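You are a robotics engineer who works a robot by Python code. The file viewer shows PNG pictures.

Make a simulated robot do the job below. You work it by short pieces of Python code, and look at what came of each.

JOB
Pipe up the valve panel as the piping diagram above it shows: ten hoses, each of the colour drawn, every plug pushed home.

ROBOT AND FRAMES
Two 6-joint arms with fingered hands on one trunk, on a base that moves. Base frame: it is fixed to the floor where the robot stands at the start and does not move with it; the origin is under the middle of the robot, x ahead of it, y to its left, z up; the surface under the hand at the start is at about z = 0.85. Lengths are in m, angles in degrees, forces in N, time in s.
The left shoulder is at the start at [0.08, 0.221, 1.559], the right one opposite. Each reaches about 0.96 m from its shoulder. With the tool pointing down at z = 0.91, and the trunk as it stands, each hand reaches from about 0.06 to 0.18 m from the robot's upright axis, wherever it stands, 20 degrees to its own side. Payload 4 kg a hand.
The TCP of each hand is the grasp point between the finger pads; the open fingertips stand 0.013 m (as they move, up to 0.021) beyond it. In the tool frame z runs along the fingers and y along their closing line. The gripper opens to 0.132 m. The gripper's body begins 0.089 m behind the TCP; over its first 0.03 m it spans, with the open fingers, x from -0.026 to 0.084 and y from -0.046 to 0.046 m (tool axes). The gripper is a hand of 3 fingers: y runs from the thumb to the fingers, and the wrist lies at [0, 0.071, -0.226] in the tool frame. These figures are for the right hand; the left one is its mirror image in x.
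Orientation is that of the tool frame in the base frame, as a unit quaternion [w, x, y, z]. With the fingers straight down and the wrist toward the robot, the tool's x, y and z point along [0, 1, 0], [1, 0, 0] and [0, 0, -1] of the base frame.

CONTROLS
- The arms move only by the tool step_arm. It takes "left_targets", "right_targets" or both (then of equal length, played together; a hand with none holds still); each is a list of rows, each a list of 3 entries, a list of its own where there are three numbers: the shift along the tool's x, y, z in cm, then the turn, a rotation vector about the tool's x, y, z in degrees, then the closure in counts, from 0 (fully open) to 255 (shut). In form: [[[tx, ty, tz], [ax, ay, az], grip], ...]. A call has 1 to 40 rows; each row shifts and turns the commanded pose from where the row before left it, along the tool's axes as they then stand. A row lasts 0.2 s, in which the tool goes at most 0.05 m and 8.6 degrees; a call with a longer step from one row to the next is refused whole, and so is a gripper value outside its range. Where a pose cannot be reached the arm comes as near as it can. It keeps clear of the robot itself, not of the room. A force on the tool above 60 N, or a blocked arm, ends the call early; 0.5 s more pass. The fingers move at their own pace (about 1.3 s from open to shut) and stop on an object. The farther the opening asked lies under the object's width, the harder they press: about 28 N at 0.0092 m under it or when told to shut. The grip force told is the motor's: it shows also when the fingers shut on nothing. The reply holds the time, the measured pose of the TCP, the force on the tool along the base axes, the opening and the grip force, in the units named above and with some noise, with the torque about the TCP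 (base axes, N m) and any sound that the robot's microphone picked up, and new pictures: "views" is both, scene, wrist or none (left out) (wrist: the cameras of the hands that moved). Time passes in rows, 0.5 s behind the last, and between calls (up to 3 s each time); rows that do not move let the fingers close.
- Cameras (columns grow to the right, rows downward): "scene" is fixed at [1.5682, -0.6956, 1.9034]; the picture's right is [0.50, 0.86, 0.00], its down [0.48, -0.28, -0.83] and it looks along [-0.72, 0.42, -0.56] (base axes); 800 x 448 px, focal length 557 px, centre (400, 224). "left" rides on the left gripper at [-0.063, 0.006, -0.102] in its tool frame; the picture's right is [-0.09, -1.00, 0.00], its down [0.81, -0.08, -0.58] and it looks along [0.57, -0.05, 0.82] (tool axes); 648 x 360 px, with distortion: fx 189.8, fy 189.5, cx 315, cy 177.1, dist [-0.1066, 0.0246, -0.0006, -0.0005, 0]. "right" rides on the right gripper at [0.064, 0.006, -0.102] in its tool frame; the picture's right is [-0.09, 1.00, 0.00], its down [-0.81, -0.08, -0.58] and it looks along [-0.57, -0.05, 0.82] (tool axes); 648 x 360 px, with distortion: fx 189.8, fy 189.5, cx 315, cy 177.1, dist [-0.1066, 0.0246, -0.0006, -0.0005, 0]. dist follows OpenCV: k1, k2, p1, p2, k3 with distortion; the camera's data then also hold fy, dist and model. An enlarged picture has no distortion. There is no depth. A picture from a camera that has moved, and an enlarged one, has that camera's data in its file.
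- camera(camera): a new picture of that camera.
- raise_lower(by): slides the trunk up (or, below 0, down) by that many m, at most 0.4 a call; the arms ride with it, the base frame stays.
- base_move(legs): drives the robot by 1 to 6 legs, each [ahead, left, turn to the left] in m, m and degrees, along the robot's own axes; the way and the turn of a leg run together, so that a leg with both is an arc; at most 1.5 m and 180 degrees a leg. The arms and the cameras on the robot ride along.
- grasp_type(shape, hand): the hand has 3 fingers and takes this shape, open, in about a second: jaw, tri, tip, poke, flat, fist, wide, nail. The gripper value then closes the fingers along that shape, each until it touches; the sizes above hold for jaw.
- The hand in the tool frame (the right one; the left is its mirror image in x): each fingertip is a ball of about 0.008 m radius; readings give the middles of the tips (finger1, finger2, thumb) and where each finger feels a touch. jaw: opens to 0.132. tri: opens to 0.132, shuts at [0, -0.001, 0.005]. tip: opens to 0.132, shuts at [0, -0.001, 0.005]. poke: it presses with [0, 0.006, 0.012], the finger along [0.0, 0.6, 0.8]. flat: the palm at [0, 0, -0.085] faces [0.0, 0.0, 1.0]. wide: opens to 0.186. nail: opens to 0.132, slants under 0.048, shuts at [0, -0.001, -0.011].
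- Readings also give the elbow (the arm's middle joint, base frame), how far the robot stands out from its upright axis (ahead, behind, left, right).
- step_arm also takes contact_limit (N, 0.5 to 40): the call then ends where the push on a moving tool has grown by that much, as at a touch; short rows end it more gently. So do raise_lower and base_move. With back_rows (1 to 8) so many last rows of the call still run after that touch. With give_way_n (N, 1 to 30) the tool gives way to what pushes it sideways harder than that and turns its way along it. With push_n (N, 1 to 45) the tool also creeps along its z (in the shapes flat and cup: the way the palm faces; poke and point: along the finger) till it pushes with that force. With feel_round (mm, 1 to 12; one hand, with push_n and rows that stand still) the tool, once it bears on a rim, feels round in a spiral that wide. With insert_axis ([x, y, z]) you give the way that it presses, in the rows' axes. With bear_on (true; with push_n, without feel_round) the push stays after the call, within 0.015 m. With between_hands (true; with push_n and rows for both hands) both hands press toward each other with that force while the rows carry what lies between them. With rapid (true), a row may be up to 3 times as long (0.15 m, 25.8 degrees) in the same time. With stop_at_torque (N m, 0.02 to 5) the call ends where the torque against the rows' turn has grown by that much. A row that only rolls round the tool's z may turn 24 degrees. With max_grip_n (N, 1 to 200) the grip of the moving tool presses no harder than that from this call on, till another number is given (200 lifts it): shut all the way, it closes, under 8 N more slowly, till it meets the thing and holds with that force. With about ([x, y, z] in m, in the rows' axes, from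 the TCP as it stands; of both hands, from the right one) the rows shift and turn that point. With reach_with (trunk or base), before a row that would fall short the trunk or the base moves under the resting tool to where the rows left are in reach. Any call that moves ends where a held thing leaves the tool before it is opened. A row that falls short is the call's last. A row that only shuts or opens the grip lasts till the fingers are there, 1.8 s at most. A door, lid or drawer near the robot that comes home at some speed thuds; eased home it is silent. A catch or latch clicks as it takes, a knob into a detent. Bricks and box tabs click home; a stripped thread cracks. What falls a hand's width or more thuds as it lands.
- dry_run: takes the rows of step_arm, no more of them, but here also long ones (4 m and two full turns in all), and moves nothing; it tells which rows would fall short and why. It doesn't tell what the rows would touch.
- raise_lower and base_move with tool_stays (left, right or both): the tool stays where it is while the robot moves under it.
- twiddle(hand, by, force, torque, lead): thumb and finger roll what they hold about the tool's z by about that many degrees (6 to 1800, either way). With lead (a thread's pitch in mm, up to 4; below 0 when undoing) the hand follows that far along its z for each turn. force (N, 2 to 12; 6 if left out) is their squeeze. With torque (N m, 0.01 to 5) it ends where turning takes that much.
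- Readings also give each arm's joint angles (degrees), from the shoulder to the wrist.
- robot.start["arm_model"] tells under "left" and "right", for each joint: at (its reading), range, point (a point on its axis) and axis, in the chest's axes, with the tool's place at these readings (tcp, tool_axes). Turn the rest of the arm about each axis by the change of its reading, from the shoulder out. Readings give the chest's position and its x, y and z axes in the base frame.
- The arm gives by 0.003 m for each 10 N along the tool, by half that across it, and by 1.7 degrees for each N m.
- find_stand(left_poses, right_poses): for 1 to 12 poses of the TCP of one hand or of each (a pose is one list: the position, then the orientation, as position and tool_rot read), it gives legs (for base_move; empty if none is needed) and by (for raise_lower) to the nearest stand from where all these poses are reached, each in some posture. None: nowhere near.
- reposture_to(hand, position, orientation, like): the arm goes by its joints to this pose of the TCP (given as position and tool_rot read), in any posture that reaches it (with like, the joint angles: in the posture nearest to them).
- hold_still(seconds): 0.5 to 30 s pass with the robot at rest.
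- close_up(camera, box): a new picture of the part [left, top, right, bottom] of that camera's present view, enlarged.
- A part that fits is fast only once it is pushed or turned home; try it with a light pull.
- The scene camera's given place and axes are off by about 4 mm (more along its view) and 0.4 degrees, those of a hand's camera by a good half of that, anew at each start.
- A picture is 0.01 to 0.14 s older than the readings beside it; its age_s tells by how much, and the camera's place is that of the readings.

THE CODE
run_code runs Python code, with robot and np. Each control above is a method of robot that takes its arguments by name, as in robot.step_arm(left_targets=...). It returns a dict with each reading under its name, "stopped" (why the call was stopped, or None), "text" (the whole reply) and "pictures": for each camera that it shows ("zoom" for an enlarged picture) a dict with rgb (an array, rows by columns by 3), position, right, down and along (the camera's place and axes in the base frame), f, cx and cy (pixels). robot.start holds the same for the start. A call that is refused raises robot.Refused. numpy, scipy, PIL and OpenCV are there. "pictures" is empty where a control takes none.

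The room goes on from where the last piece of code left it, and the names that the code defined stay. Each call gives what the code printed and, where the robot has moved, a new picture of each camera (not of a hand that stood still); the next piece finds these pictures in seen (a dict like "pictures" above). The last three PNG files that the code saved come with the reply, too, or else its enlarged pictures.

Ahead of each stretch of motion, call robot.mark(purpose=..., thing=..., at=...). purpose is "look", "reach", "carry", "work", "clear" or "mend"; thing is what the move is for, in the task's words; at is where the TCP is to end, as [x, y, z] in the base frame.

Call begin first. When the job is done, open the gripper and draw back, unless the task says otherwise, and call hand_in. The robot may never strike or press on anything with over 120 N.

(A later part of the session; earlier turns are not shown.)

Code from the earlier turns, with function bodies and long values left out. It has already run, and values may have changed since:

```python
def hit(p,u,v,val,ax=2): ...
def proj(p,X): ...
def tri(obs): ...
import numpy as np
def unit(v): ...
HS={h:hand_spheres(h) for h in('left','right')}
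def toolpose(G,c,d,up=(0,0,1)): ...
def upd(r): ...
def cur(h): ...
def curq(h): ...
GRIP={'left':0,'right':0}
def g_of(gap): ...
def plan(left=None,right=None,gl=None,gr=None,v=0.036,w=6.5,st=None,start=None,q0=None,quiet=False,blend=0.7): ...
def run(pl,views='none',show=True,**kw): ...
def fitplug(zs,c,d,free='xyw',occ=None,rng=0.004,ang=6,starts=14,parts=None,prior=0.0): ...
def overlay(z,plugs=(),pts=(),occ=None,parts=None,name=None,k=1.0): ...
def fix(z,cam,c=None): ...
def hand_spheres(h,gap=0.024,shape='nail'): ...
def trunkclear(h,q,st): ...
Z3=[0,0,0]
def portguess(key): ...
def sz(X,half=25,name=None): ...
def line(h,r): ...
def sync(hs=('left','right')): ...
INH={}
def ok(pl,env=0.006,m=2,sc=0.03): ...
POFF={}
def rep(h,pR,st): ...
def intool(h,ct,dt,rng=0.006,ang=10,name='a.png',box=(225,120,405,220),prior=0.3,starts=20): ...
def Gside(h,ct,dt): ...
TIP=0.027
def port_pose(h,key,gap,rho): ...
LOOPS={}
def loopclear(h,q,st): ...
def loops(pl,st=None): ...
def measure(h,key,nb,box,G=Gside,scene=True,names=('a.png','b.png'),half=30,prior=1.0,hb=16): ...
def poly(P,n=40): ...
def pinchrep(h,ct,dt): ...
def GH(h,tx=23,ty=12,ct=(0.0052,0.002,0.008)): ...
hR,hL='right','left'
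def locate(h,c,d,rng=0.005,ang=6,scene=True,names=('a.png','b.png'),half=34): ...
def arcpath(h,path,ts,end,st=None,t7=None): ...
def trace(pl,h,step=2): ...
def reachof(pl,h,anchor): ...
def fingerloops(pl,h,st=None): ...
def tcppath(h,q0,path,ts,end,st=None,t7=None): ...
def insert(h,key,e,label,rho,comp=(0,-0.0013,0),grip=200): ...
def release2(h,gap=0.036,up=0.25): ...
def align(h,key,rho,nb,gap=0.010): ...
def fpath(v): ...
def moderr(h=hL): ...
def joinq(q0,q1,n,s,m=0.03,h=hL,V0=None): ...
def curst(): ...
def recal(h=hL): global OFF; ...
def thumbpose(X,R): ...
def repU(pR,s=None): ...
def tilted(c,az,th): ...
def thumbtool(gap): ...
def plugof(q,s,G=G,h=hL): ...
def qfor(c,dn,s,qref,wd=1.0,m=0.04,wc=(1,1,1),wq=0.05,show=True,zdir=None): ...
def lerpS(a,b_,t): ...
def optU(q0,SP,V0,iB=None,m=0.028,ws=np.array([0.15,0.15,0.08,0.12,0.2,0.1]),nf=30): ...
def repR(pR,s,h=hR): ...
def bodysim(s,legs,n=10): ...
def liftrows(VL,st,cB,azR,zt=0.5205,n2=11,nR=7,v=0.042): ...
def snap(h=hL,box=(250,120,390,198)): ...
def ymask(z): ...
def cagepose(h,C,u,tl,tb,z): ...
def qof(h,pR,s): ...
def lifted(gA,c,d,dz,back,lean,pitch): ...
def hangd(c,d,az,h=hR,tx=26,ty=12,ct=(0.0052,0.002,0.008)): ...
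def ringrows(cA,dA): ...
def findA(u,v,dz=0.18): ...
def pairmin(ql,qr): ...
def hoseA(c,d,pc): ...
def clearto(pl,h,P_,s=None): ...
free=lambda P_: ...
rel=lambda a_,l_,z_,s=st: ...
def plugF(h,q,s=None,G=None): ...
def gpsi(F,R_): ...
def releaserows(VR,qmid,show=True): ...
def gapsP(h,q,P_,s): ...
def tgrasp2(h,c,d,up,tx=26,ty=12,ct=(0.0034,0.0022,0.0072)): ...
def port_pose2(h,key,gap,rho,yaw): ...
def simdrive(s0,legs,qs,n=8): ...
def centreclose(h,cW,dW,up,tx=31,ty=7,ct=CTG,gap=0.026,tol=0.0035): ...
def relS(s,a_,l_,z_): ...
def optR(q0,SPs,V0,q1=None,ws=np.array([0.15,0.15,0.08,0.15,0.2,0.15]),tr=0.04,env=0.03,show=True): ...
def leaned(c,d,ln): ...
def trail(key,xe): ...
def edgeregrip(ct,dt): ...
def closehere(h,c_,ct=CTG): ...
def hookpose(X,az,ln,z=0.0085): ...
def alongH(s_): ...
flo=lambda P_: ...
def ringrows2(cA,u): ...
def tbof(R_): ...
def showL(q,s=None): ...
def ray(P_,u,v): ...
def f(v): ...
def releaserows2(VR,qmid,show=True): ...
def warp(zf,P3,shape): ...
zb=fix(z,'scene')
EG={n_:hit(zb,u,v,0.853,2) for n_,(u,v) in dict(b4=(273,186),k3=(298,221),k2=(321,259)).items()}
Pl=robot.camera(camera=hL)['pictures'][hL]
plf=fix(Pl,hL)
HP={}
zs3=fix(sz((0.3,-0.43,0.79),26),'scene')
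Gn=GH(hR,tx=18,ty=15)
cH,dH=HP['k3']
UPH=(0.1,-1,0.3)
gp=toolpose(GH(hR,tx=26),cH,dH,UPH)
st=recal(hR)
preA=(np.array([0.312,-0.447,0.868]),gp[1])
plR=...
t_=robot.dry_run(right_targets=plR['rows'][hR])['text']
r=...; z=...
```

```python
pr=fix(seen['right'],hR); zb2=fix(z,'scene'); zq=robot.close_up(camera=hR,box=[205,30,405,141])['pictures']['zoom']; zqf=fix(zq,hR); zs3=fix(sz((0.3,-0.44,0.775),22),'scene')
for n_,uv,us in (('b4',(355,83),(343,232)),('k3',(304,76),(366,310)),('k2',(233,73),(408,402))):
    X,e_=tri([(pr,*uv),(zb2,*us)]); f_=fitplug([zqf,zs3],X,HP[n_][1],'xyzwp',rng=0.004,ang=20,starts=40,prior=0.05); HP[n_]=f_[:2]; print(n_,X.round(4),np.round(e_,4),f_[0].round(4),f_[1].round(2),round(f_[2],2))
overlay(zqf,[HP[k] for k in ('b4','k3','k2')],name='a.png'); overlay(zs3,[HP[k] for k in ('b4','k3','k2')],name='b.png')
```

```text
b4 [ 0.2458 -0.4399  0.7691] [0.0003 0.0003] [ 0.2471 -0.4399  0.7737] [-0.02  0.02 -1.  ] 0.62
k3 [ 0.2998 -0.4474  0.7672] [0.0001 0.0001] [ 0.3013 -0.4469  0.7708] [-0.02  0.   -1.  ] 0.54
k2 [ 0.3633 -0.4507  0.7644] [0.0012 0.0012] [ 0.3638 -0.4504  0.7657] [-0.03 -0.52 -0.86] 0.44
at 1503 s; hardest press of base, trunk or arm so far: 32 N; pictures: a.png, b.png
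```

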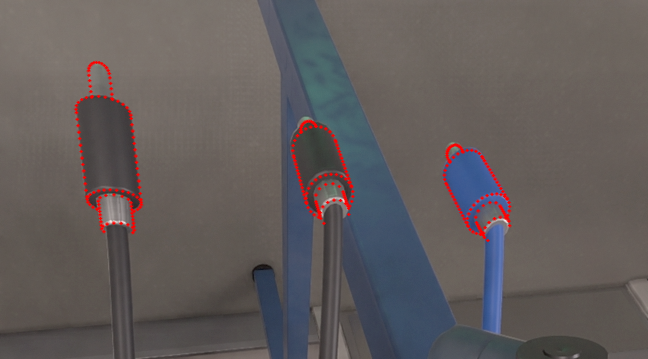

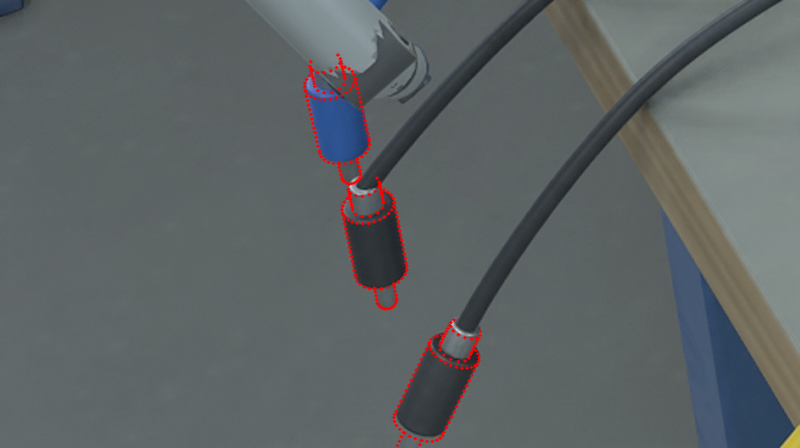

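```python
LOOPS['L0']=poly([(0.313,-0.005,0.934),(0.308,-0.045,0.93),(0.284,-0.098,0.905),(0.246,-0.179,0.872),(0.213,-0.236,0.865),(0.233,-0.3,0.858),(0.259,-0.386,0.853),(0.253,-0.418,0.826),HP['b4'][0]+[0,0,0.02],HP['b4'][0]-[0,0,0.027]],90)
def tgrasp3(h,c,d,up,pre,tx=26,ty=12,ct=(0.003,0.0022,0.0068),v=0.018):
    G=GH(h,tx=tx,ty=ty,ct=ct); gp=toolpose(G,c,d,up)
    W=[(gp[0]+gp[1]@np.array([x_,0,z_]),gp[1],'l') for x_,z_ in pre]+[(gp[0]+0.0005*gp[1][:,2],gp[1],'l')]
    pl=plan(**{h:W,'g'+h[0]:g_of(0.03)},v=v,w=3.5,quiet=True,blend=1.0); loops(pl); ok(pl)
    r=run(pl,show=False); line(h,r); sync((h,)); p,R=cur(h)
    c_,d_,s_=intool(h,R.T@(np.array(c)-p),R.T@np.array(d,float),rng=0.004,ang=5,box=(240,115,400,204),name='b.png')
    dev=np.linalg.norm(c_-np.array(ct)); print('off by',round(dev*1e3,1))
    if dev>0.0035 or s_<0.35: print('NOT closing'); return c_,d_
    mv=np.clip((c_-np.array(ct))*100,-0.4,0.4); GRIP[h]=255
    r=upd(robot.step_arm(**{h+'_targets':[[mv.round(3).tolist(),Z3,g_of(0.02)],[Z3,Z3,255]]},max_grip_n=15.5)); line(h,r)
    c_,d_,_=intool(h,(0.003,0.0035,0.006),(0.3,-0.26,0.92),rng=0.003,ang=8,box=(245,115,385,193)); pinchrep(h,c_,d_)
    INH[h]=Gside(h,c_,d_); HS[h]=hand_spheres(h,0.008,'jaw'); sync((h,)); return c_,d_
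LK3=LOOPS.pop('L1'); cH,dH=HP['k3']; HS[hR]=hand_spheres(hR,0.03,'jaw')
ctR,dtR=tgrasp3(hR,cH,dH,UPH,[(0.012,-0.05),(0.018,-0.018),(0.009,-0.003)])
key='U3'; POFF[key]=np.zeros(3); st=curst()
for rho in(25,35,45,55): 
    q=qof(hR,port_pose(hR,key,-0.014,rho),st); print(rho,rep(hR,port_pose(hR,key,-0.014,rho),st),loopclear(hR,q,st) if q is not None else '')
```

```text
right loops (0.019, 'L2', 16, 26) row 8 [50, 48, 47, 45, 41, 36, 28, 21, 19]
right t 1505.0 F [-0.2, 0.9, -0.9] M [0.03, -0.01, 0.04] gap 0.0289 grip 0.1 tips [[0.0115, 0.0225, 0.0049], [-0.012, 0.0235, 0.0072], [0.0, -0.0237, 0.0034]] touch None  []
right in tool [4.5 0.7 5.8] dir [ 0.423 -0.203  0.883] score 0.62
off by 2.4
right t 1506.8 F [-0.1, 1.1, 0.2] M [-0.06, 0.01, 0.02] gap 0.0047 grip 15.4 tips [[0.0115, 0.0139, 0.0044], [-0.0119, 0.0025, 0.0021], [0.0, -0.0081, 0.0029]] touch [[0.0096, 0.0103, 0.0044], [-0.0063, 0.0052, -0.004], [0.0025, -0.0035, 0.0028]]  []
right in tool [3.5 5.  4.5] dir [ 0.267 -0.224  0.937] score 0.6
f1 axial 0.1 radial [ 8.   8.9 -0.2] 12.0
f2 axial -5.8 radial [-13.8  -3.8   3. ] 14.6
th axial 0.5 radial [ -3.6 -13.   -2.1] 13.6
25 [-2, 10, 73, 21, -18, 50] m70/J2 env 0.015 U3 tr 0.14 (0.029, 'L6', 4, 14)
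35 [-4, 11, 72, 3, -19, 59] m69/J2 env 0.015 U3 tr 0.14 (0.03, 'L6', 2, 11)
45 [-5, 11, 70, -13, -21, 66] m67/J2 env 0.016 U3 tr 0.14 (0.03, 'L6', 2, 11)
55 [-6, 12, 68, -28, -23, 72] m65/J2 env 0.016 U3 tr 0.14 (0.031, 'L6', 0, 3)
at 1507 s; hardest press of base, trunk or arm so far: 32 N; pictures: scene, right, b.png, a.png
```

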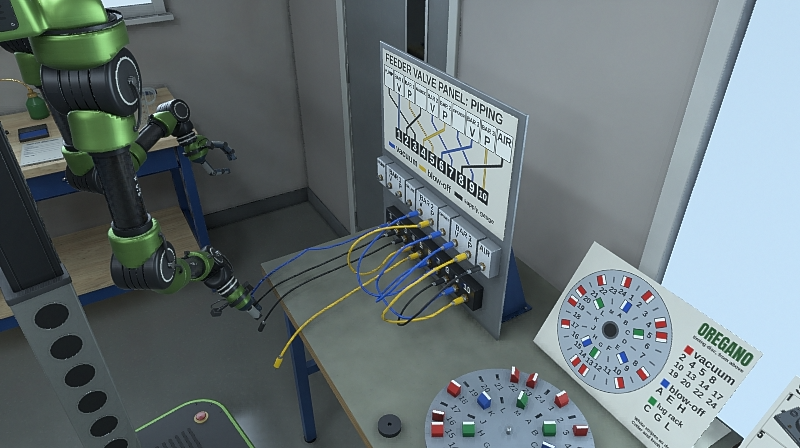

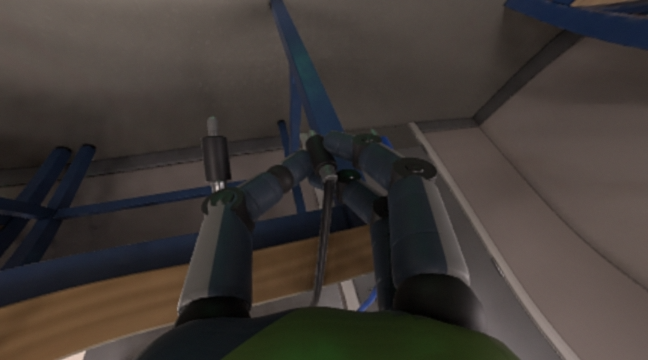

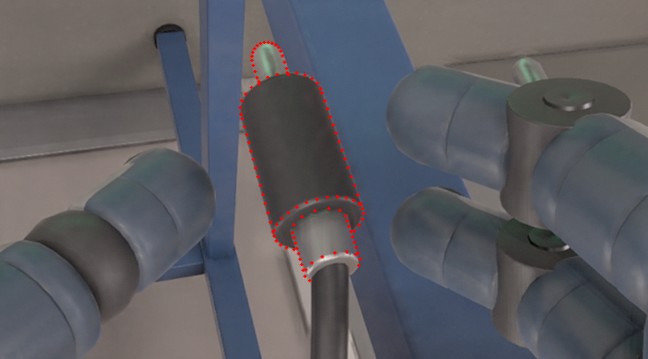

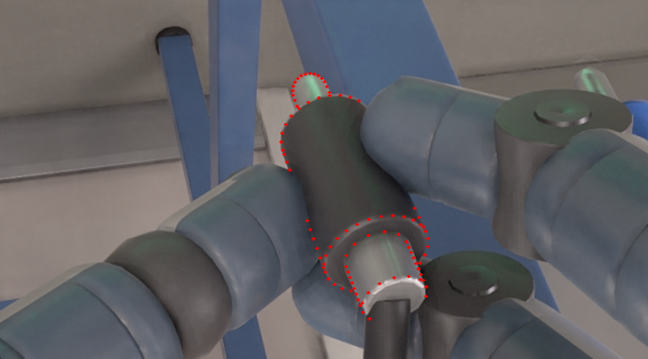

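```python
rho=40; tR=port_pose(hR,key,0.021,rho); cT=portguess(key)-[0,TIP+0.021,0]; anchor=portguess('L1')-[0,0.035,0]
pth=[(0.302,-0.452,0.835),(0.306,-0.408,0.925),(0.32,-0.33,1.005),(0.348,-0.25,1.065),(0.385,-0.175,1.09),(0.416,-0.105,1.084),cT]
W=arcpath(hR,pth,(0.05,0.17,0.36,0.6,0.82,0.96,1),tR)
pl=plan(right=W,gr=255,v=0.034,w=8.0,blend=1.2); trace(pl,hR,3); loops(pl); reachof(pl,hR,anchor); print([int(1e3*trunkclear(hR,q,st)) for q in pl['QQ'][hR]]); t_=robot.dry_run(right_targets=pl['rows'][hR])['text']; print(t_[:80])
ok(pl)
if t_.startswith('every row') and min(loopclear(hR,q,st)[0] for q in pl['QQ'][hR])>0.012:
    robot.mark(purpose='carry',thing='black hose plug to GAUGE',at=port_pose(hR,key,-0.014,rho)[0].tolist())
    r=run(pl,show=False); line(hR,r); sync()
    c_,d_,_=intool(hR,ctR,dtR,rng=0.003,ang=12,box=(245,115,385,193),name=None); INH[hR]=Gside(hR,c_,d_); pinchrep(hR,c_,d_)
    e,e2=measure(hR,key,['U2'],(240,95,400,192))
```

```text
right 23 rows {'margin': (38.3, 6, 'J1'), 'env': (0.05, 22, 14, 'U3'), 'trunk': 0.037, 'jump': 8} end [ -6.   5.  78.  -8. -22.  66.]
arm-arm (0.242, 2)
0 [ 0.299 -0.45   0.782] d [-0.03  0.19 -0.98] hose side [-0.06  0.89  0.44] [-48, -12, 72, -37, -72, -14]
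3 [ 0.303 -0.435  0.869] d [-0.27  0.32 -0.91] hose side [0.2  0.83 0.53] [-45, -24, 94, -35, -68, -7]
6 [ 0.31  -0.387  0.947] d [-0.43  0.5  -0.76] hose side [0.55 0.68 0.49] [-36, -28, 104, -31, -61, 3]
9 [ 0.321 -0.329  1.004] d [-0.48  0.67 -0.56] hose side [0.82 0.46 0.32] [-28, -27, 108, -26, -53, 14]
12 [ 0.339 -0.274  1.047] d [-0.45  0.82 -0.35] hose side [0.97 0.23 0.06] [-22, -23, 107, -21, -45, 27]
15 [ 0.365 -0.216  1.077] d [-0.34  0.93 -0.16] hose side [ 0.96  0.02 -0.27] [-16, -18, 103, -16, -36, 40]
18 [ 0.398 -0.146  1.087] d [-0.16  0.99 -0.02] hose side [ 0.8  -0.15 -0.58] [-11, -9, 95, -11, -28, 55]
21 [ 0.425 -0.061  1.076] d [-0.01  1.    0.  ] hose side [ 0.63 -0.26 -0.73] [-6, 4, 80, -8, -22, 65]
22 [ 0.427 -0.053  1.074] d [-0.  1.  0.] hose side [ 0.62 -0.27 -0.74] [-6, 5, 78, -8, -22, 66]
right loops (0.027, 'L6', 1, 14) row 22 [31, 34, 40, 51, 60, 75, 84, 93, 102, 109, 116, 122, 124, 113, 101, 89, 79, 66, 53, 42, 34, 28, 27]
from anchor [438, 432, 421, 407, 392, 376, 360, 344, 329, 315, 302, 290, 278, 267, 256, 244, 233, 219, 204, 187, 172, 162, 160]
[63, 75, 78, 81, 83, 82, 81, 78, 76, 74, 73, 70, 63, 57, 50, 43, 38, 36, 41, 56, 79, 100, 107]
every row is in reach
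right fingertips at the last pose, as now bent (base frame
right t 1511.9 F [-0.1, 0.1, -0.2] M [0.05, 0.02, 0.0] gap 0.0048 grip 15.3 tips [[0.0116, 0.0153, 0.0054], [-0.012, 0.0011, 0.0015], [0.0009, -0.0072, 0.0023]] touch [[0.0095, 0.0108, 0.0054], None, [0.0022, -0.0024, 0.0027]]  []
right in tool [3.5 6.  5.1] dir [ 0.164 -0.317  0.934] score 0.59
f1 axial -1.3 radial [8.3 8.9 1.6] 12.3
f2 axial -4.3 radial [-14.8  -6.3   0.5] 16.1
th axial 1.2 radial [ -2.8 -12.8  -3.9] 13.7
[('U3', [1.4, 0.1], np.float64(0.78)), ('U2', [1.1, -0.0], np.float64(0.69))]
right panel shift mm [ 1.  -0.8  0.4] rot mrad [ 0.  -0.1  0. ] sd [0.4 1.  0.5] rms 0.18
hand : in tool [3.5 5.9 5.3] [ 0.164 -0.316  0.934] 0.58 port [ 0.9 -0.8  0.4] 0.77 hole-tip [-1.6 19.9  3.1] dir [-0.2 -7.8]
joint: in tool [3.9 5.9 4.5] [ 0.162 -0.316  0.935] 0.46 scene port 0.77 hole-tip [-1.1 20.5  2.8] dir [-0.1 -7.9]
at 1512 s; hardest press of base, trunk or arm so far: 32 N; pictures: scene, right, b.png, a.png
```

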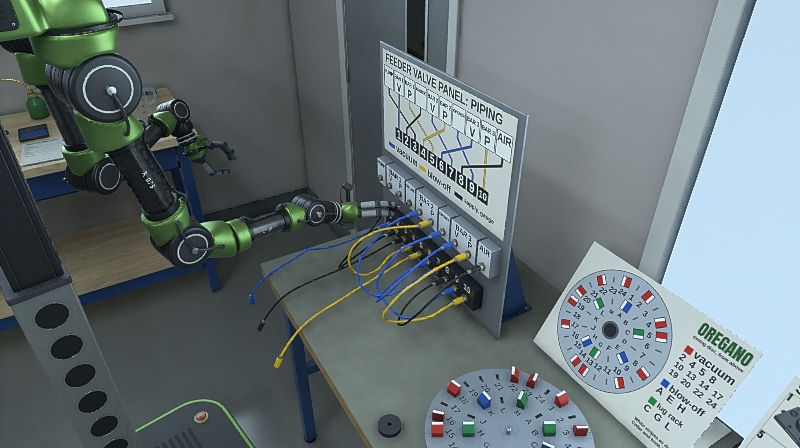

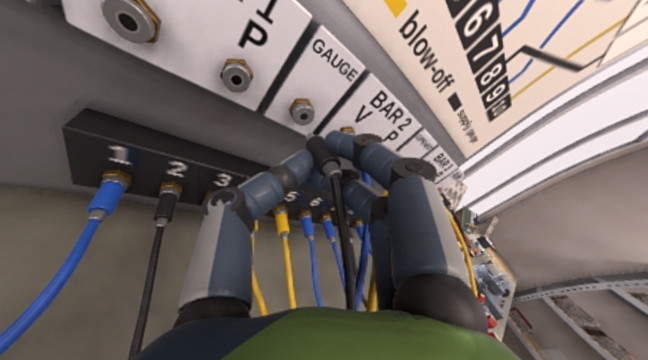

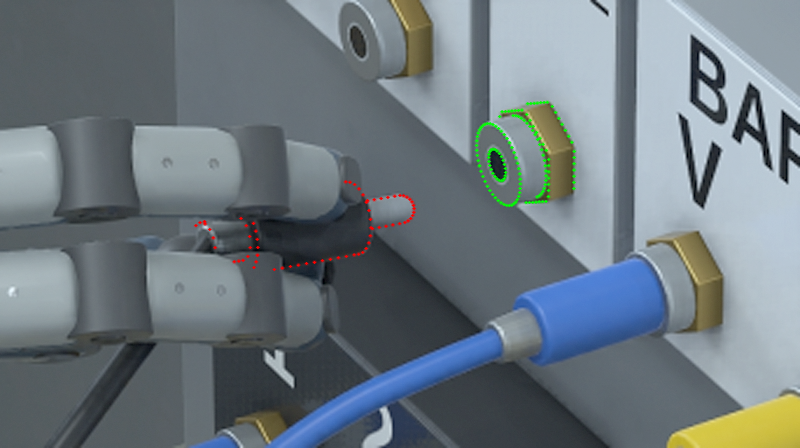

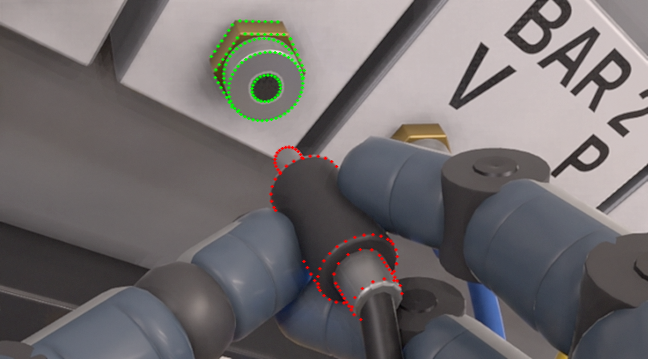

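```python
q=qof(hR,port_pose(hR,key,-0.014,rho),st); lc=loopclear(hR,q,st); print(lc,rep(hR,port_pose(hR,key,-0.014,rho),st)); assert lc[0]>0.008
e,e2=align(hR,key,rho,[],gap=0.010); assert np.abs((e+e2)[[0,2]]/2).max()<0.003 and np.abs(e-e2).max()<0.0025
okk=insert(hR,key,0.4*e+0.6*e2,'black hose plug into GAUGE',rho,comp=(0,-0.0015,0),grip=25); print(okk)
```

```text
(0.029, 'L6', 4, 15) [-5, 12, 64, -29, -7, 84] m61/J2 env 0.015 U3 tr 0.15
right t 1513.7 F [-0.5, -0.4, 0.4] M [0.03, 0.04, 0.04] gap 0.0048 grip 15.6 tips [[0.0116, 0.0153, 0.0054], [-0.012, 0.0011, 0.0015], [0.0009, -0.0072, 0.0023]] touch [[0.0084, 0.0108, 0.0051], None, [0.0022, -0.0025, 0.0033]]  []
[('U3', [0.2, -0.2], np.float64(0.77))]
right panel shift mm [ 0.2 -0.1 -0.1] rot mrad [-0.  0. -0.] sd [3.9 6.7 1.9] rms 0.0
hand : in tool [3.7 6.  4.9] [ 0.159 -0.313  0.936] 0.57 port [ 0.1 -0.1 -0.1] 0.79 hole-tip [-0.1 10.1 -0.5] dir [ 0.5 -0.3]
joint: in tool [3.9 6.  4.5] [ 0.157 -0.317  0.935] 0.5 scene port 0.77 hole-tip [ 0.3 10.4 -0.5] dir [ 0.4 -0.6]
right t 1516.2 F [0.5, 0.4, 1.8] M [0.06, -0.02, -0.01] gap 0.0051 grip 15.4 tips [[0.0116, 0.0153, 0.0054], [-0.012, 0.0011, 0.0015], [0.0009, -0.0072, 0.0023]] touch [[0.0091, 0.0114, 0.0046], None, [0.0007, -0.0016, 0.0025]] stopped in row 9 (right hand): the force on the tool changed by as muc []
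moved [-0.2 16.3  0.4] stem in about 6.1 rows 9
port [0.9 0.  1.2] 0.75 | gap mm 8.3 tilt deg x,z [2.  0.3] mouth [0. 0.] score 0.61 in tool [3.5 6.3 4.9]
right t 1518.6 F [-0.3, -13.4, 2.2] M [0.14, 0.01, -0.02] gap 0.006 grip 24.7 tips [[0.0126, 0.0174, 0.0065], [-0.0125, -0.0002, 0.0019], [-0.0007, -0.0034, 0.0]] touch [[0.0087, 0.013, 0.0041], None, [0.0005, -0.0007, 0.0009]]  ['heard: snap']
moved [-0.3 12.5 -3.7] ['heard: snap']
True
at 1519 s; hardest press of base, trunk or arm so far: 32 N; pictures: scene, right, c.png, a.png, b.png
```

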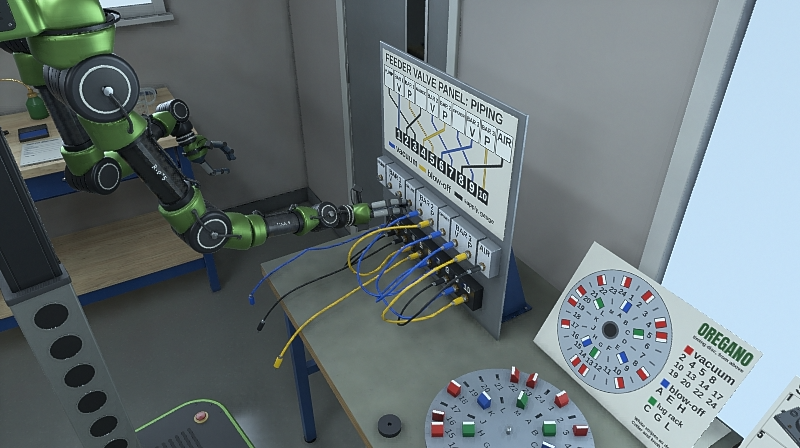

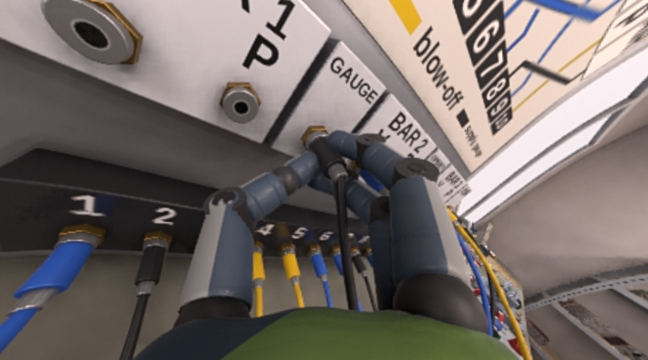

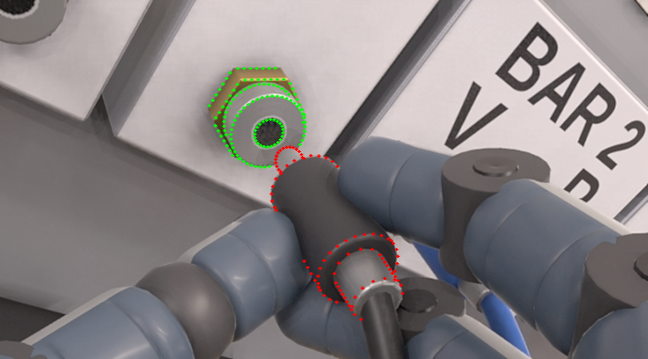

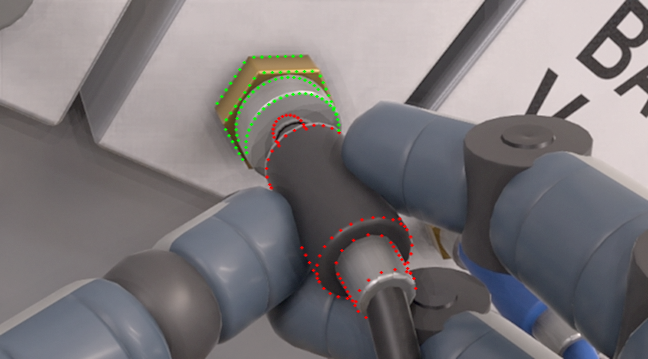

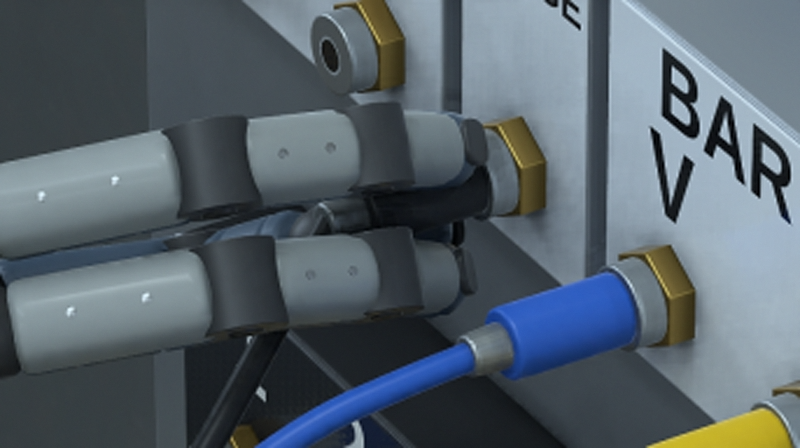

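```python
robot.mark(purpose='clear',thing='black hose plug in GAUGE',at=[0.40,-0.2,1.17])
release2(hR,0.034,up=0.2); st=curst(); p,R=cur(hR); xs=R[:,0]; print(xs,curq(hR))
W=[(p+0.026*xs+[0,-0.014,0.004],R,'l'),(p+[-0.03,-0.055,0.058],R,'l'),(p+[-0.03,-0.12,0.085],R,'l')]
plR=plan(right=W,v=0.03,w=7,blend=1.2); fingerloops(plR,hR); loops(plR); print([np.round(q).astype(int).tolist() for q in plR['QQ'][hR]]); ok(plR)
r=run(plR,show=False); line(hR,r); sync(); z=sz((0.45,-0.14,0.95),56,'b.png'); z2=sz(portguess(key)+[0,-0.02,0],16,'a.png')
```

```text
right t 1519.9 F [0.2, -0.5, 0.9] M [0.0, -0.01, 0.0] gap 0.0341 grip 0.0 tips [[0.0116, 0.0255, 0.0055], [-0.0119, 0.0245, 0.0049], [0.0006, -0.0263, 0.004]] touch None  []
[-0.6335  0.168   0.7553] [ -4.6  12.1  63.6 -28.2  -7.4  83.2]
right 8 rows {'margin': (46.7, 7, 'J2'), 'env': (0.018, 0, 15, 'U2'), 'trunk': 0.047, 'jump': 7} end [-15.  -7. 100. -29. -27.  85.]
arm-arm (0.298, 3)
fingers to loops [25, 38, 54, 68, 82, 99, 108, 111]
right loops (0.025, 'L6', 2, 11) row 0 [25, 39, 54, 68, 83, 99, 108, 112]
[[-5, 12, 65, -28, -8, 83], [-6, 10, 70, -27, -12, 82], [-8, 7, 77, -26, -16, 82], [-10, 3, 83, -26, -19, 82], [-11, 0, 89, -27, -23, 83], [-13, -4, 95, -28, -25, 84], [-14, -6, 99, -29, -27, 85], [-15, -7, 100, -29, -27, 85]]
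right t 1521.9 F [0.9, 0.0, -0.3] M [0.01, 0.01, -0.04] gap 0.0337 grip 0.0 tips [[0.0116, 0.0255, 0.0055], [-0.0114, 0.0247, 0.0053], [0.0006, -0.0263, 0.004]] touch None  []
at 1522 s; hardest press of base, trunk or arm so far: 32 N; pictures: scene, right, b.png, a.png
```

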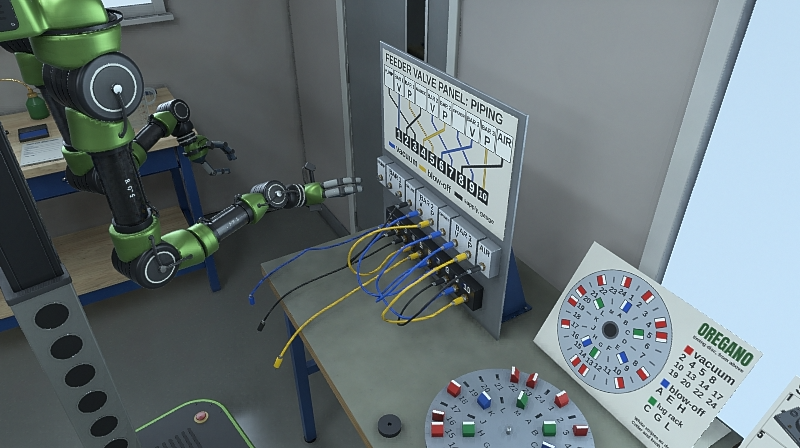

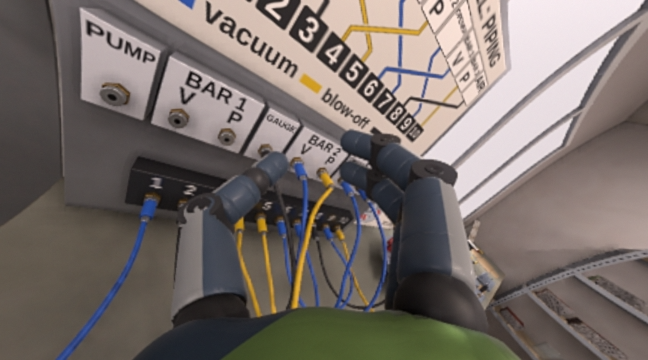

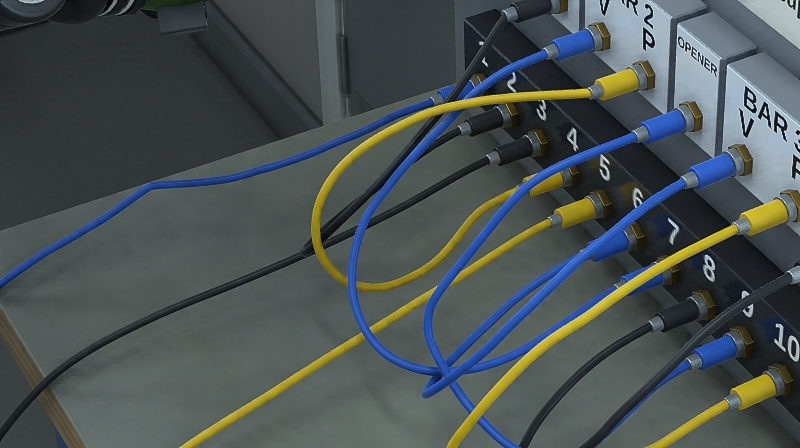

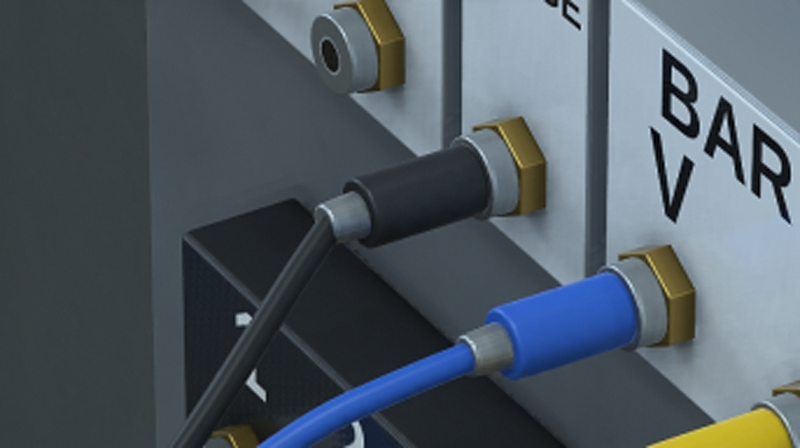

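```python
st=recal(hR); HS[hR]=hand_spheres(hR,0.032,'jaw'); cH,dH=HP['y2']
LOOPS['L1']=poly([(0.357,-0.005,0.934),(0.357,-0.05,0.93),(0.36,-0.12,0.905),(0.365,-0.18,0.895),(0.378,-0.205,0.92),(0.395,-0.17,0.965),(0.412,-0.11,1.02),(0.427,-0.045,1.072),(0.427,-0.005,1.074)],90)
zb=fix(z,'scene'); print([np.round(proj(zb,x_)).tolist() for x_ in LOOPS['L1'][::11]])
for tx in (26,32):
  for upd_ in ((0.1,-1,0.6),(-0.35,-1,0.6),(-0.7,-1,0.6),(0.5,-1,0.6)):
    gp=toolpose(GH(hR,tx=tx,ct=(0.003,0.0022,0.0068)),cH,dH,upd_); pre=(gp[0]+0.022*gp[1][:,0]-0.05*gp[1][:,2],gp[1]); print(tx,upd_,gp[1][:,2].round(2),rep(hR,gp,st),'|',rep(hR,pre,st))
print(np.round(LOOPS['L4'][-14::4],3).tolist())
```

```text
model err mm [-0.3 -1.6 -0.7] deg [-0.21 -0.07  0.06] elbow [ 0.5102 -0.685   1.2011] [-0.5 -1.6  2.7] q [-14.6  -7.1 100.6 -28.5 -27.7  84.5]
[[497.0, 118.0], [446.0, 139.0], [368.0, 195.0], [299.0, 235.0], [273.0, 229.0], [319.0, 179.0], [400.0, 105.0], [489.0, 27.0], [541.0, 5.0]]
26 (0.1, -1, 0.6) [-0.21 -0.13 -0.97] [6, -10, 70, -30, -69, -80] m45/J4 env 0.025 table tr 0.04 | [8, -16, 86, -29, -76, -86] m39/J4 env 0.055 table tr 0.01
26 (-0.35, -1, 0.6) [-0.04 -0.08 -1.  ] [-2, -7, 66, -32, -84, -55] m31/J4 env 0.027 table tr 0.05 | [-4, -14, 83, -31, -92, -58] m22/J4 env 0.048 table tr 0.03
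26 (-0.7, -1, 0.6) [ 0.07 -0.07 -0.99] [-6, -3, 61, -31, -92, -40] m22/J4 env 0.023 table tr 0.06 | [-9, -10, 78, -29, -103, -42] m12/J4 env 0.039 table tr 0.04
26 (0.5, -1, 0.6) [-0.32 -0.22 -0.92] [13, -9, 70, -21, -59, -105] m55/J4 env 0.008 table tr 0.04 | [19, -15, 84, -20, -65, -114] m49/J4 env 0.035 table tr 0.01
32 (0.1, -1, 0.6) [-0.22 -0.03 -0.98] [6, -13, 74, -31, -64, -76] m50/J4 env 0.036 table tr 0.02 | [9, -21, 89, -29, -69, -83] m45/J1 env 0.066 table tr 0.01
32 (-0.35, -1, 0.6) [-0.02  0.02 -1.  ] [-5, -10, 70, -35, -81, -49] m34/J4 env 0.035 table tr 0.04 | [-7, -18, 85, -33, -89, -52] m26/J4 env 0.059 table tr 0.03
32 (-0.7, -1, 0.6) [ 0.12  0.02 -0.99] [-9, -6, 64, -33, -91, -34] m24/J4 env 0.028 table tr 0.05 | [-14, -13, 80, -31, -101, -36] m14/J4 env 0.050 table tr 0.04
32 (0.5, -1, 0.6) [-0.36 -0.12 -0.93] [15, -13, 73, -20, -53, -105] m53/J1 env 0.018 table tr 0.02 | [22, -18, 86, -17, -59, -115] m47/J1 env 0.045 table tr -0.01
[[0.495, -0.274, 0.875], [0.499, -0.344, 0.866], [0.503, -0.401, 0.828], [0.505, -0.439, 0.769]]
at 1522 s; hardest press of base, trunk or arm so far: 32 N; pictures: none, as the robot has not moved
```

```python
UPH=(-0.45,-1,0.6); gp=toolpose(GH(hR,tx=26,ct=(0.003,0.0022,0.0068)),cH,dH,UPH); preA=(gp[0]+0.022*gp[1][:,0]-0.055*gp[1][:,2],gp[1])
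LOOPS['L4']=poly([(0.489,-0.005,0.934),(0.489,-0.05,0.928),(0.49,-0.12,0.90),(0.492,-0.2,0.878),(0.496,-0.3,0.865),(0.501,-0.385,0.853),(0.504,-0.42,0.815),cH,cH+0.027*dH],90)
best_=None
for pth,ts in (([(0.42,-0.26,1.10),(0.46,-0.36,0.98),(0.492,-0.44,0.87)],(0.35,0.72,0.94)),([(0.42,-0.24,1.11),(0.455,-0.33,1.0),(0.49,-0.425,0.885)],(0.5,0.85,1.0)),([(0.41,-0.24,1.11),(0.44,-0.33,1.0),(0.48,-0.425,0.885)],(0.45,0.8,0.97))):
    plR=plan(right=tcppath(hR,curq(hR),pth,ts,preA),gr=g_of(0.032),v=0.036,w=7.8,blend=1.2,quiet=True); tc=[int(1e3*trunkclear(hR,q,st)) for q in plR['QQ'][hR]]; lc=[int(1e3*loopclear(hR,q,st)[0]) for q in plR['QQ'][hR]]; print(plR['rep'][hR],tc,lc)
    if min(lc)>15 and plR['rep'][hR]['margin'][0]>3 and (best_ is None or min(tc)>best_[0]): best_=(min(tc),plR)
plR=best_[1]; t_=robot.dry_run(right_targets=plR['rows'][hR])['text']; print(best_[0],t_[:100])
if t_.startswith('every row') and best_[0]>=22:
    robot.mark(purpose='reach',thing='yellow hose of port 5, second plug hanging over the front edge',at=gp[0].tolist())
    r=run(plR,show=False); line(hR,r); sync(); A1,A2=locate(hR,cH,dH,rng=0.008,ang=8)
```

```text
{'margin': (18.5, 23, 'J4'), 'env': (0.042, 21, 2, 'table'), 'trunk': 0.029, 'jump': 8} [45, 41, 37, 37, 40, 44, 49, 52, 54, 54, 52, 50, 50, 50, 50, 49, 46, 42, 38, 35, 32, 29, 29, 30] [100, 101, 96, 90, 86, 84, 83, 82, 83, 86, 92, 102, 105, 111, 108, 93, 76, 59, 47, 44, 34, 27, 22, 22]
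{'margin': (18.3, 22, 'J4'), 'env': (0.038, 22, 2, 'table'), 'trunk': 0.028, 'jump': 9} [46, 42, 39, 36, 35, 35, 36, 38, 40, 42, 43, 42, 40, 39, 38, 37, 37, 36, 34, 31, 30, 28, 28, 29, 30] [100, 100, 100, 94, 88, 85, 82, 81, 81, 80, 77, 75, 77, 83, 89, 91, 98, 102, 81, 60, 44, 34, 27, 22, 22]
{'margin': (18.5, 24, 'J4'), 'env': (0.039, 22, 2, 'table'), 'trunk': 0.03, 'jump': 9} [46, 42, 39, 37, 36, 37, 39, 41, 44, 46, 47, 46, 45, 44, 44, 44, 44, 42, 40, 37, 35, 32, 29, 29, 30] [100, 100, 101, 95, 91, 88, 86, 84, 84, 82, 79, 78, 81, 88, 94, 98, 106, 98, 77, 56, 41, 38, 30, 23, 22]
29 every row is in reach
right fingertips at the last pose, as now bent (base frame): [[0.474, -0.471, 
right t 1527.4 F [0.9, -0.4, 0.2] M [0.02, -0.01, 0.05] gap 0.0317 grip 0.0 tips [[0.0118, 0.0243, 0.0051], [-0.0125, 0.0241, 0.0054], [-0.0001, -0.0248, 0.0032]] touch None  []
hand  [ 0.5188 -0.4564  0.7682] [ 0.06  -0.544 -0.837] 0.71
joint [ 0.5184 -0.4568  0.7699] [ 0.058 -0.541 -0.839] 0.67
at 1527 s; hardest press of base, trunk or arm so far: 32 N; pictures: scene, right, b.png, a.png
```

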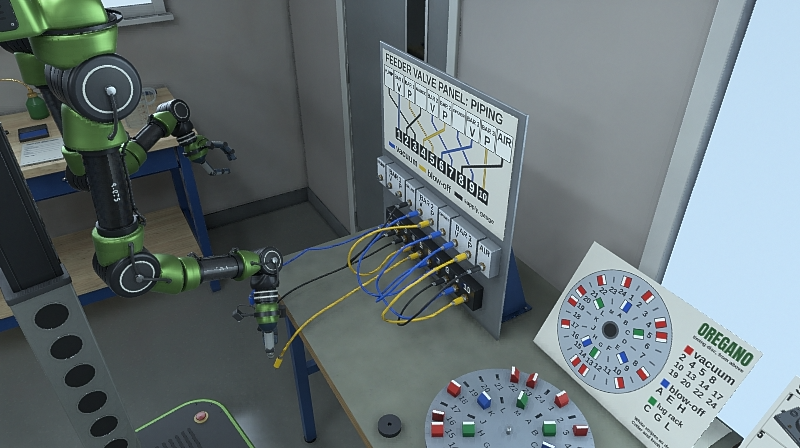

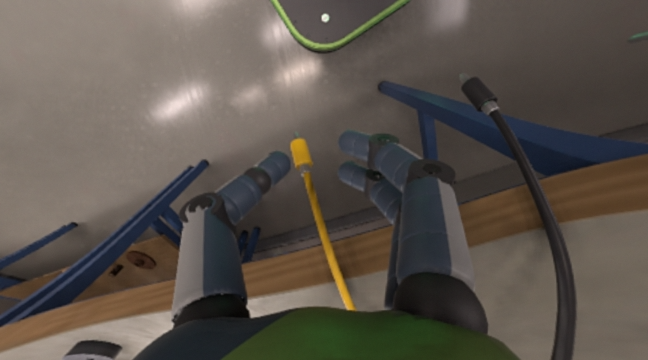

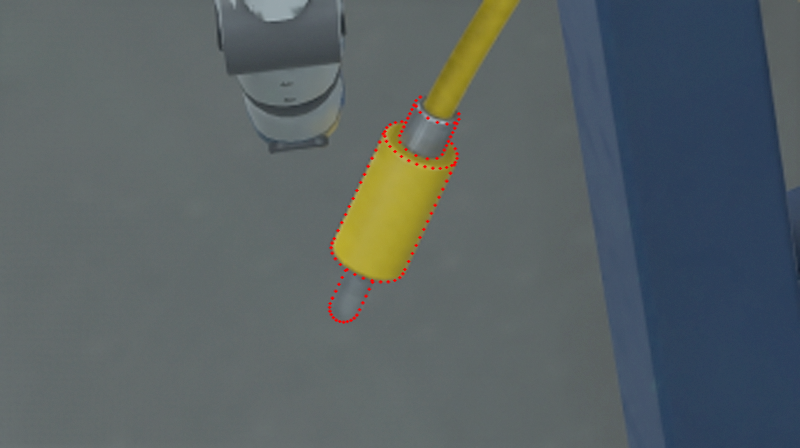

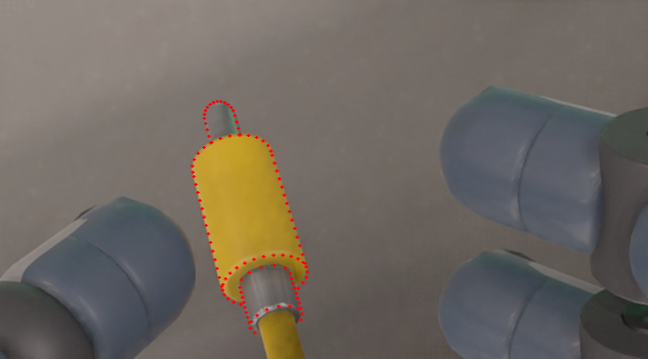

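```python
LY2=LOOPS.pop('L4'); cH,dH=(A1[0]+A2[0])/2,A2[1]; HS[hR]=hand_spheres(hR,0.03,'jaw')
ctR,dtR=tgrasp3(hR,cH,dH,UPH,[(0.021,-0.02),(0.009,-0.003)],v=0.015)
key='U2'; POFF[key]=np.zeros(3); st=curst(); rho=40
tR=port_pose(hR,key,0.021,rho); cT=portguess(key)-[0,TIP+0.021,0]; anchor=portguess('L4')-[0,0.035,0]; q=qof(hR,port_pose(hR,key,-0.014,rho),st); print(rep(hR,port_pose(hR,key,-0.014,rho),st),loopclear(hR,q,st))
pth=[(0.50,-0.455,0.838),(0.462,-0.41,0.925),(0.42,-0.335,1.005),(0.385,-0.255,1.065),(0.368,-0.178,1.09),(0.369,-0.105,1.083),cT]
W=arcpath(hR,pth,(0.06,0.2,0.4,0.63,0.83,0.96,1),tR)
pl=plan(right=W,gr=255,v=0.034,w=8.0,blend=1.2); trace(pl,hR,3); loops(pl); reachof(pl,hR,anchor); print([int(1e3*trunkclear(hR,q,st)) for q in pl['QQ'][hR]]); t_=robot.dry_run(right_targets=pl['rows'][hR])['text']; print(t_[:80])
```

```text
right loops (0.092, 'L2', 4, 23) row 0 [92, 95, 97, 98, 97, 97]
right t 1529.0 F [0.2, 0.4, -0.4] M [0.02, 0.04, 0.0] gap 0.0294 grip 0.0 tips [[0.012, 0.0234, 0.0045], [-0.0124, 0.0222, 0.0048], [-0.0006, -0.0231, 0.0045]] touch None  []
right in tool [3.4 2.9 5.6] dir [ 0.429 -0.193  0.883] score 0.73
off by 1.4
right t 1530.5 F [-0.3, 0.6, -0.1] M [-0.02, 0.0, -0.01] gap 0.0031 grip 9.9 tips [[0.0119, 0.0159, 0.0062], [-0.0117, 0.0053, 0.0043], [0.0013, -0.0082, 0.0047]] touch [[0.0094, 0.01, 0.0044], [-0.0045, 0.0079, -0.002], [0.0033, -0.002, 0.0042]]  []
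right in tool [3.1 5.2 5.6] dir [ 0.325 -0.215  0.921] score 0.74
f1 axial 1.1 radial [ 8.4 10.9 -0.4] 13.8
f2 axial -6.0 radial [-12.9  -1.2   4.3] 13.6
th axial 1.5 radial [ -2.3 -13.1  -2.2] 13.5
[-12, 15, 68, -23, -26, 84] m65/J2 env 0.016 U2 tr 0.15 (0.031, 'L1', 0, 84)
right 25 rows {'margin': (26.8, 0, 'J4'), 'env': (0.034, 0, 5, 'table'), 'trunk': 0.026, 'jump': 10} end [-14.   9.  75. -24. -28.  86.]
arm-arm (0.289, 24)
0 [ 0.514 -0.457  0.777] d [ 0.1  -0.42 -0.9 ] hose side [ 0.31  0.95 -0.05] [-2, -10, 72, -33, -88, -52]
3 [ 0.492 -0.445  0.854] d [ 0.01 -0.08 -1.  ] hose side [0.35 0.9  0.26] [-7, -25, 99, -32, -83, -41]
6 [ 0.459 -0.403  0.93 ] d [-0.14  0.27 -0.95] hose side [0.5  0.72 0.48] [-12, -32, 111, -31, -75, -24]
9 [ 0.428 -0.35   0.989] d [-0.28  0.55 -0.79] hose side [0.72 0.48 0.5 ] [-15, -31, 114, -29, -66, -4]
12 [ 0.403 -0.298  1.033] d [-0.36  0.75 -0.56] hose side [0.92 0.24 0.32] [-17, -28, 113, -27, -58, 16]
15 [ 0.384 -0.246  1.067] d [-0.35  0.89 -0.31] hose side [1.   0.03 0.03] [-19, -21, 108, -26, -49, 37]
18 [ 0.371 -0.19   1.085] d [-0.26  0.96 -0.11] hose side [ 0.94 -0.12 -0.32] [-18, -13, 101, -25, -40, 57]
21 [ 0.369 -0.115  1.084] d [-0.1   0.99  0.  ] hose side [ 0.74 -0.25 -0.63] [-16, -1, 88, -24, -32, 77]
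24 [ 0.371 -0.053  1.074] d [-0.  1.  0.] hose side [ 0.61 -0.32 -0.72] [-14, 9, 75, -24, -28, 86]
24 [ 0.371 -0.053  1.074] d [-0.  1.  0.] hose side [ 0.61 -0.32 -0.72] [-14, 9, 75, -24, -28, 86]
right loops (0.028, 'L1', 0, 75) row 24 [107, 110, 113, 110, 103, 99, 98, 101, 107, 117, 118, 108, 100, 93, 88, 86, 84, 84, 83, 77, 67, 50, 36, 29, 28]
from anchor [432, 426, 418, 407, 395, 382, 370, 357, 344, 333, 323, 314, 305, 297, 290, 281, 272, 264, 255, 243, 228, 212, 198, 188, 186]
[37, 26, 29, 35, 42, 49, 55, 59, 61, 64, 65, 64, 62, 60, 58, 54, 48, 43, 41, 42, 51, 67, 90, 112, 120]
every row is in reach
right fingertips at the last pose, as now bent (base frame
at 1531 s; hardest press of base, trunk or arm so far: 32 N; pictures: scene, right, b.png, a.png
```

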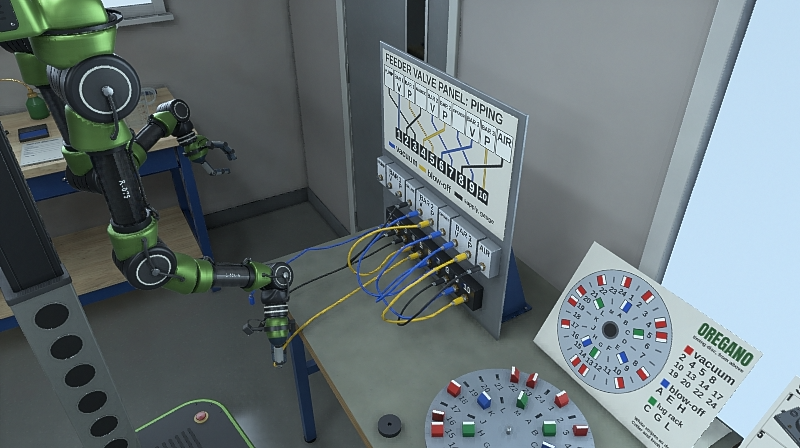

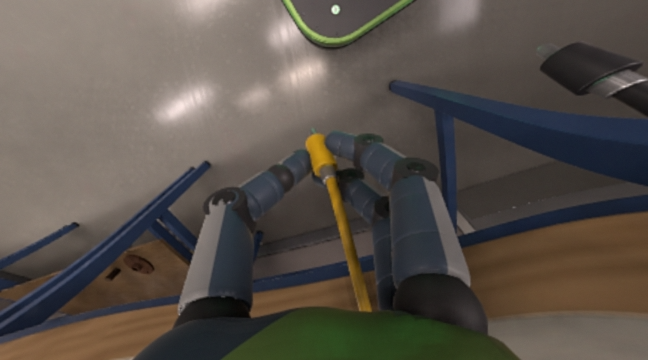

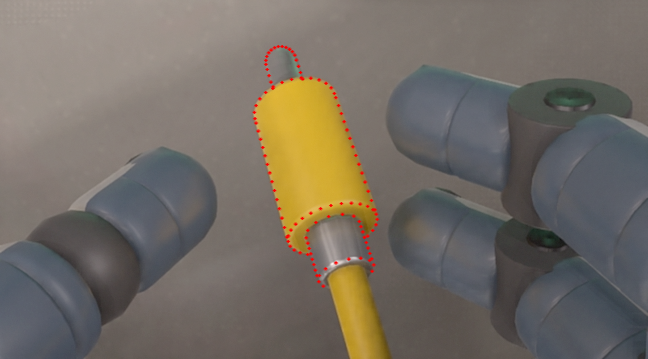

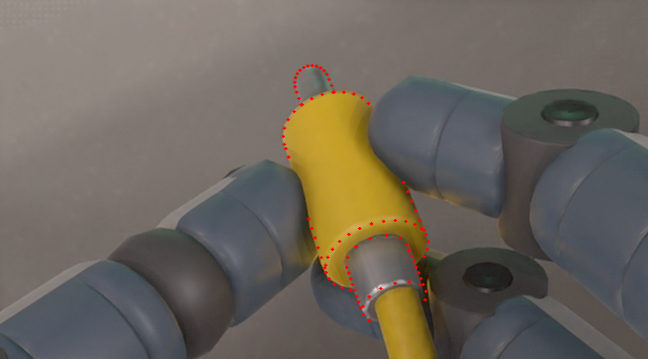

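```python
ok(pl); robot.mark(purpose='carry',thing='yellow hose plug to BAR 1 P',at=port_pose(hR,key,-0.014,rho)[0].tolist())
r=run(pl,show=False); line(hR,r); sync()
c_,d_,_=intool(hR,ctR,dtR,rng=0.003,ang=14,box=(245,115,385,193),name=None); INH[hR]=Gside(hR,c_,d_); pinchrep(hR,c_,d_)
e,e2=measure(hR,key,['U1'],(240,95,400,192)); z=sz((0.43,-0.14,0.98),56,'c.png')
```

```text
right t 1536.1 F [-0.6, 0.1, -0.7] M [0.02, 0.0, -0.03] gap 0.0027 grip 14.8 tips [[0.0121, 0.0148, 0.0054], [-0.0123, 0.0036, 0.0037], [-0.0004, -0.0064, 0.0026]] touch [[0.0089, 0.0101, 0.0054], [-0.0064, 0.0034, -0.0011], [0.0021, -0.0019, 0.0045]]  []
right in tool [3.9 5.4 4.3] dir [ 0.267 -0.215  0.939] score 0.8
f1 axial 1.2 radial [ 7.9  9.7 -0. ] 12.5
f2 axial -4.5 radial [-15.   -2.7   3.6] 15.6
th axial -0.2 radial [ -4.2 -11.8  -1.5] 12.6
[('U2', [0.8, -0.7], np.float64(0.81)), ('U1', [0.7, -0.8], np.float64(0.71))]
right panel shift mm [ 0.6 -0.2 -0.6] rot mrad [-0.  -0.1  0. ] sd [0.5 1.  0.5] rms 0.16
hand : in tool [4.  5.3 4.3] [ 0.265 -0.216  0.94 ] 0.78 port [ 0.5 -0.2 -0.6] 0.79 hole-tip [ 4.7 19.8  2. ] dir [ 2.  -2.8]
joint: in tool [3.7 5.4 4.2] [ 0.284 -0.22   0.933] 0.67 scene port 0.81 hole-tip [ 4.9 19.9  1.8] dir [ 1.  -2.1]
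at 1536 s; hardest press of base, trunk or arm so far: 32 N; pictures: scene, right, b.png, a.png, c.png
```

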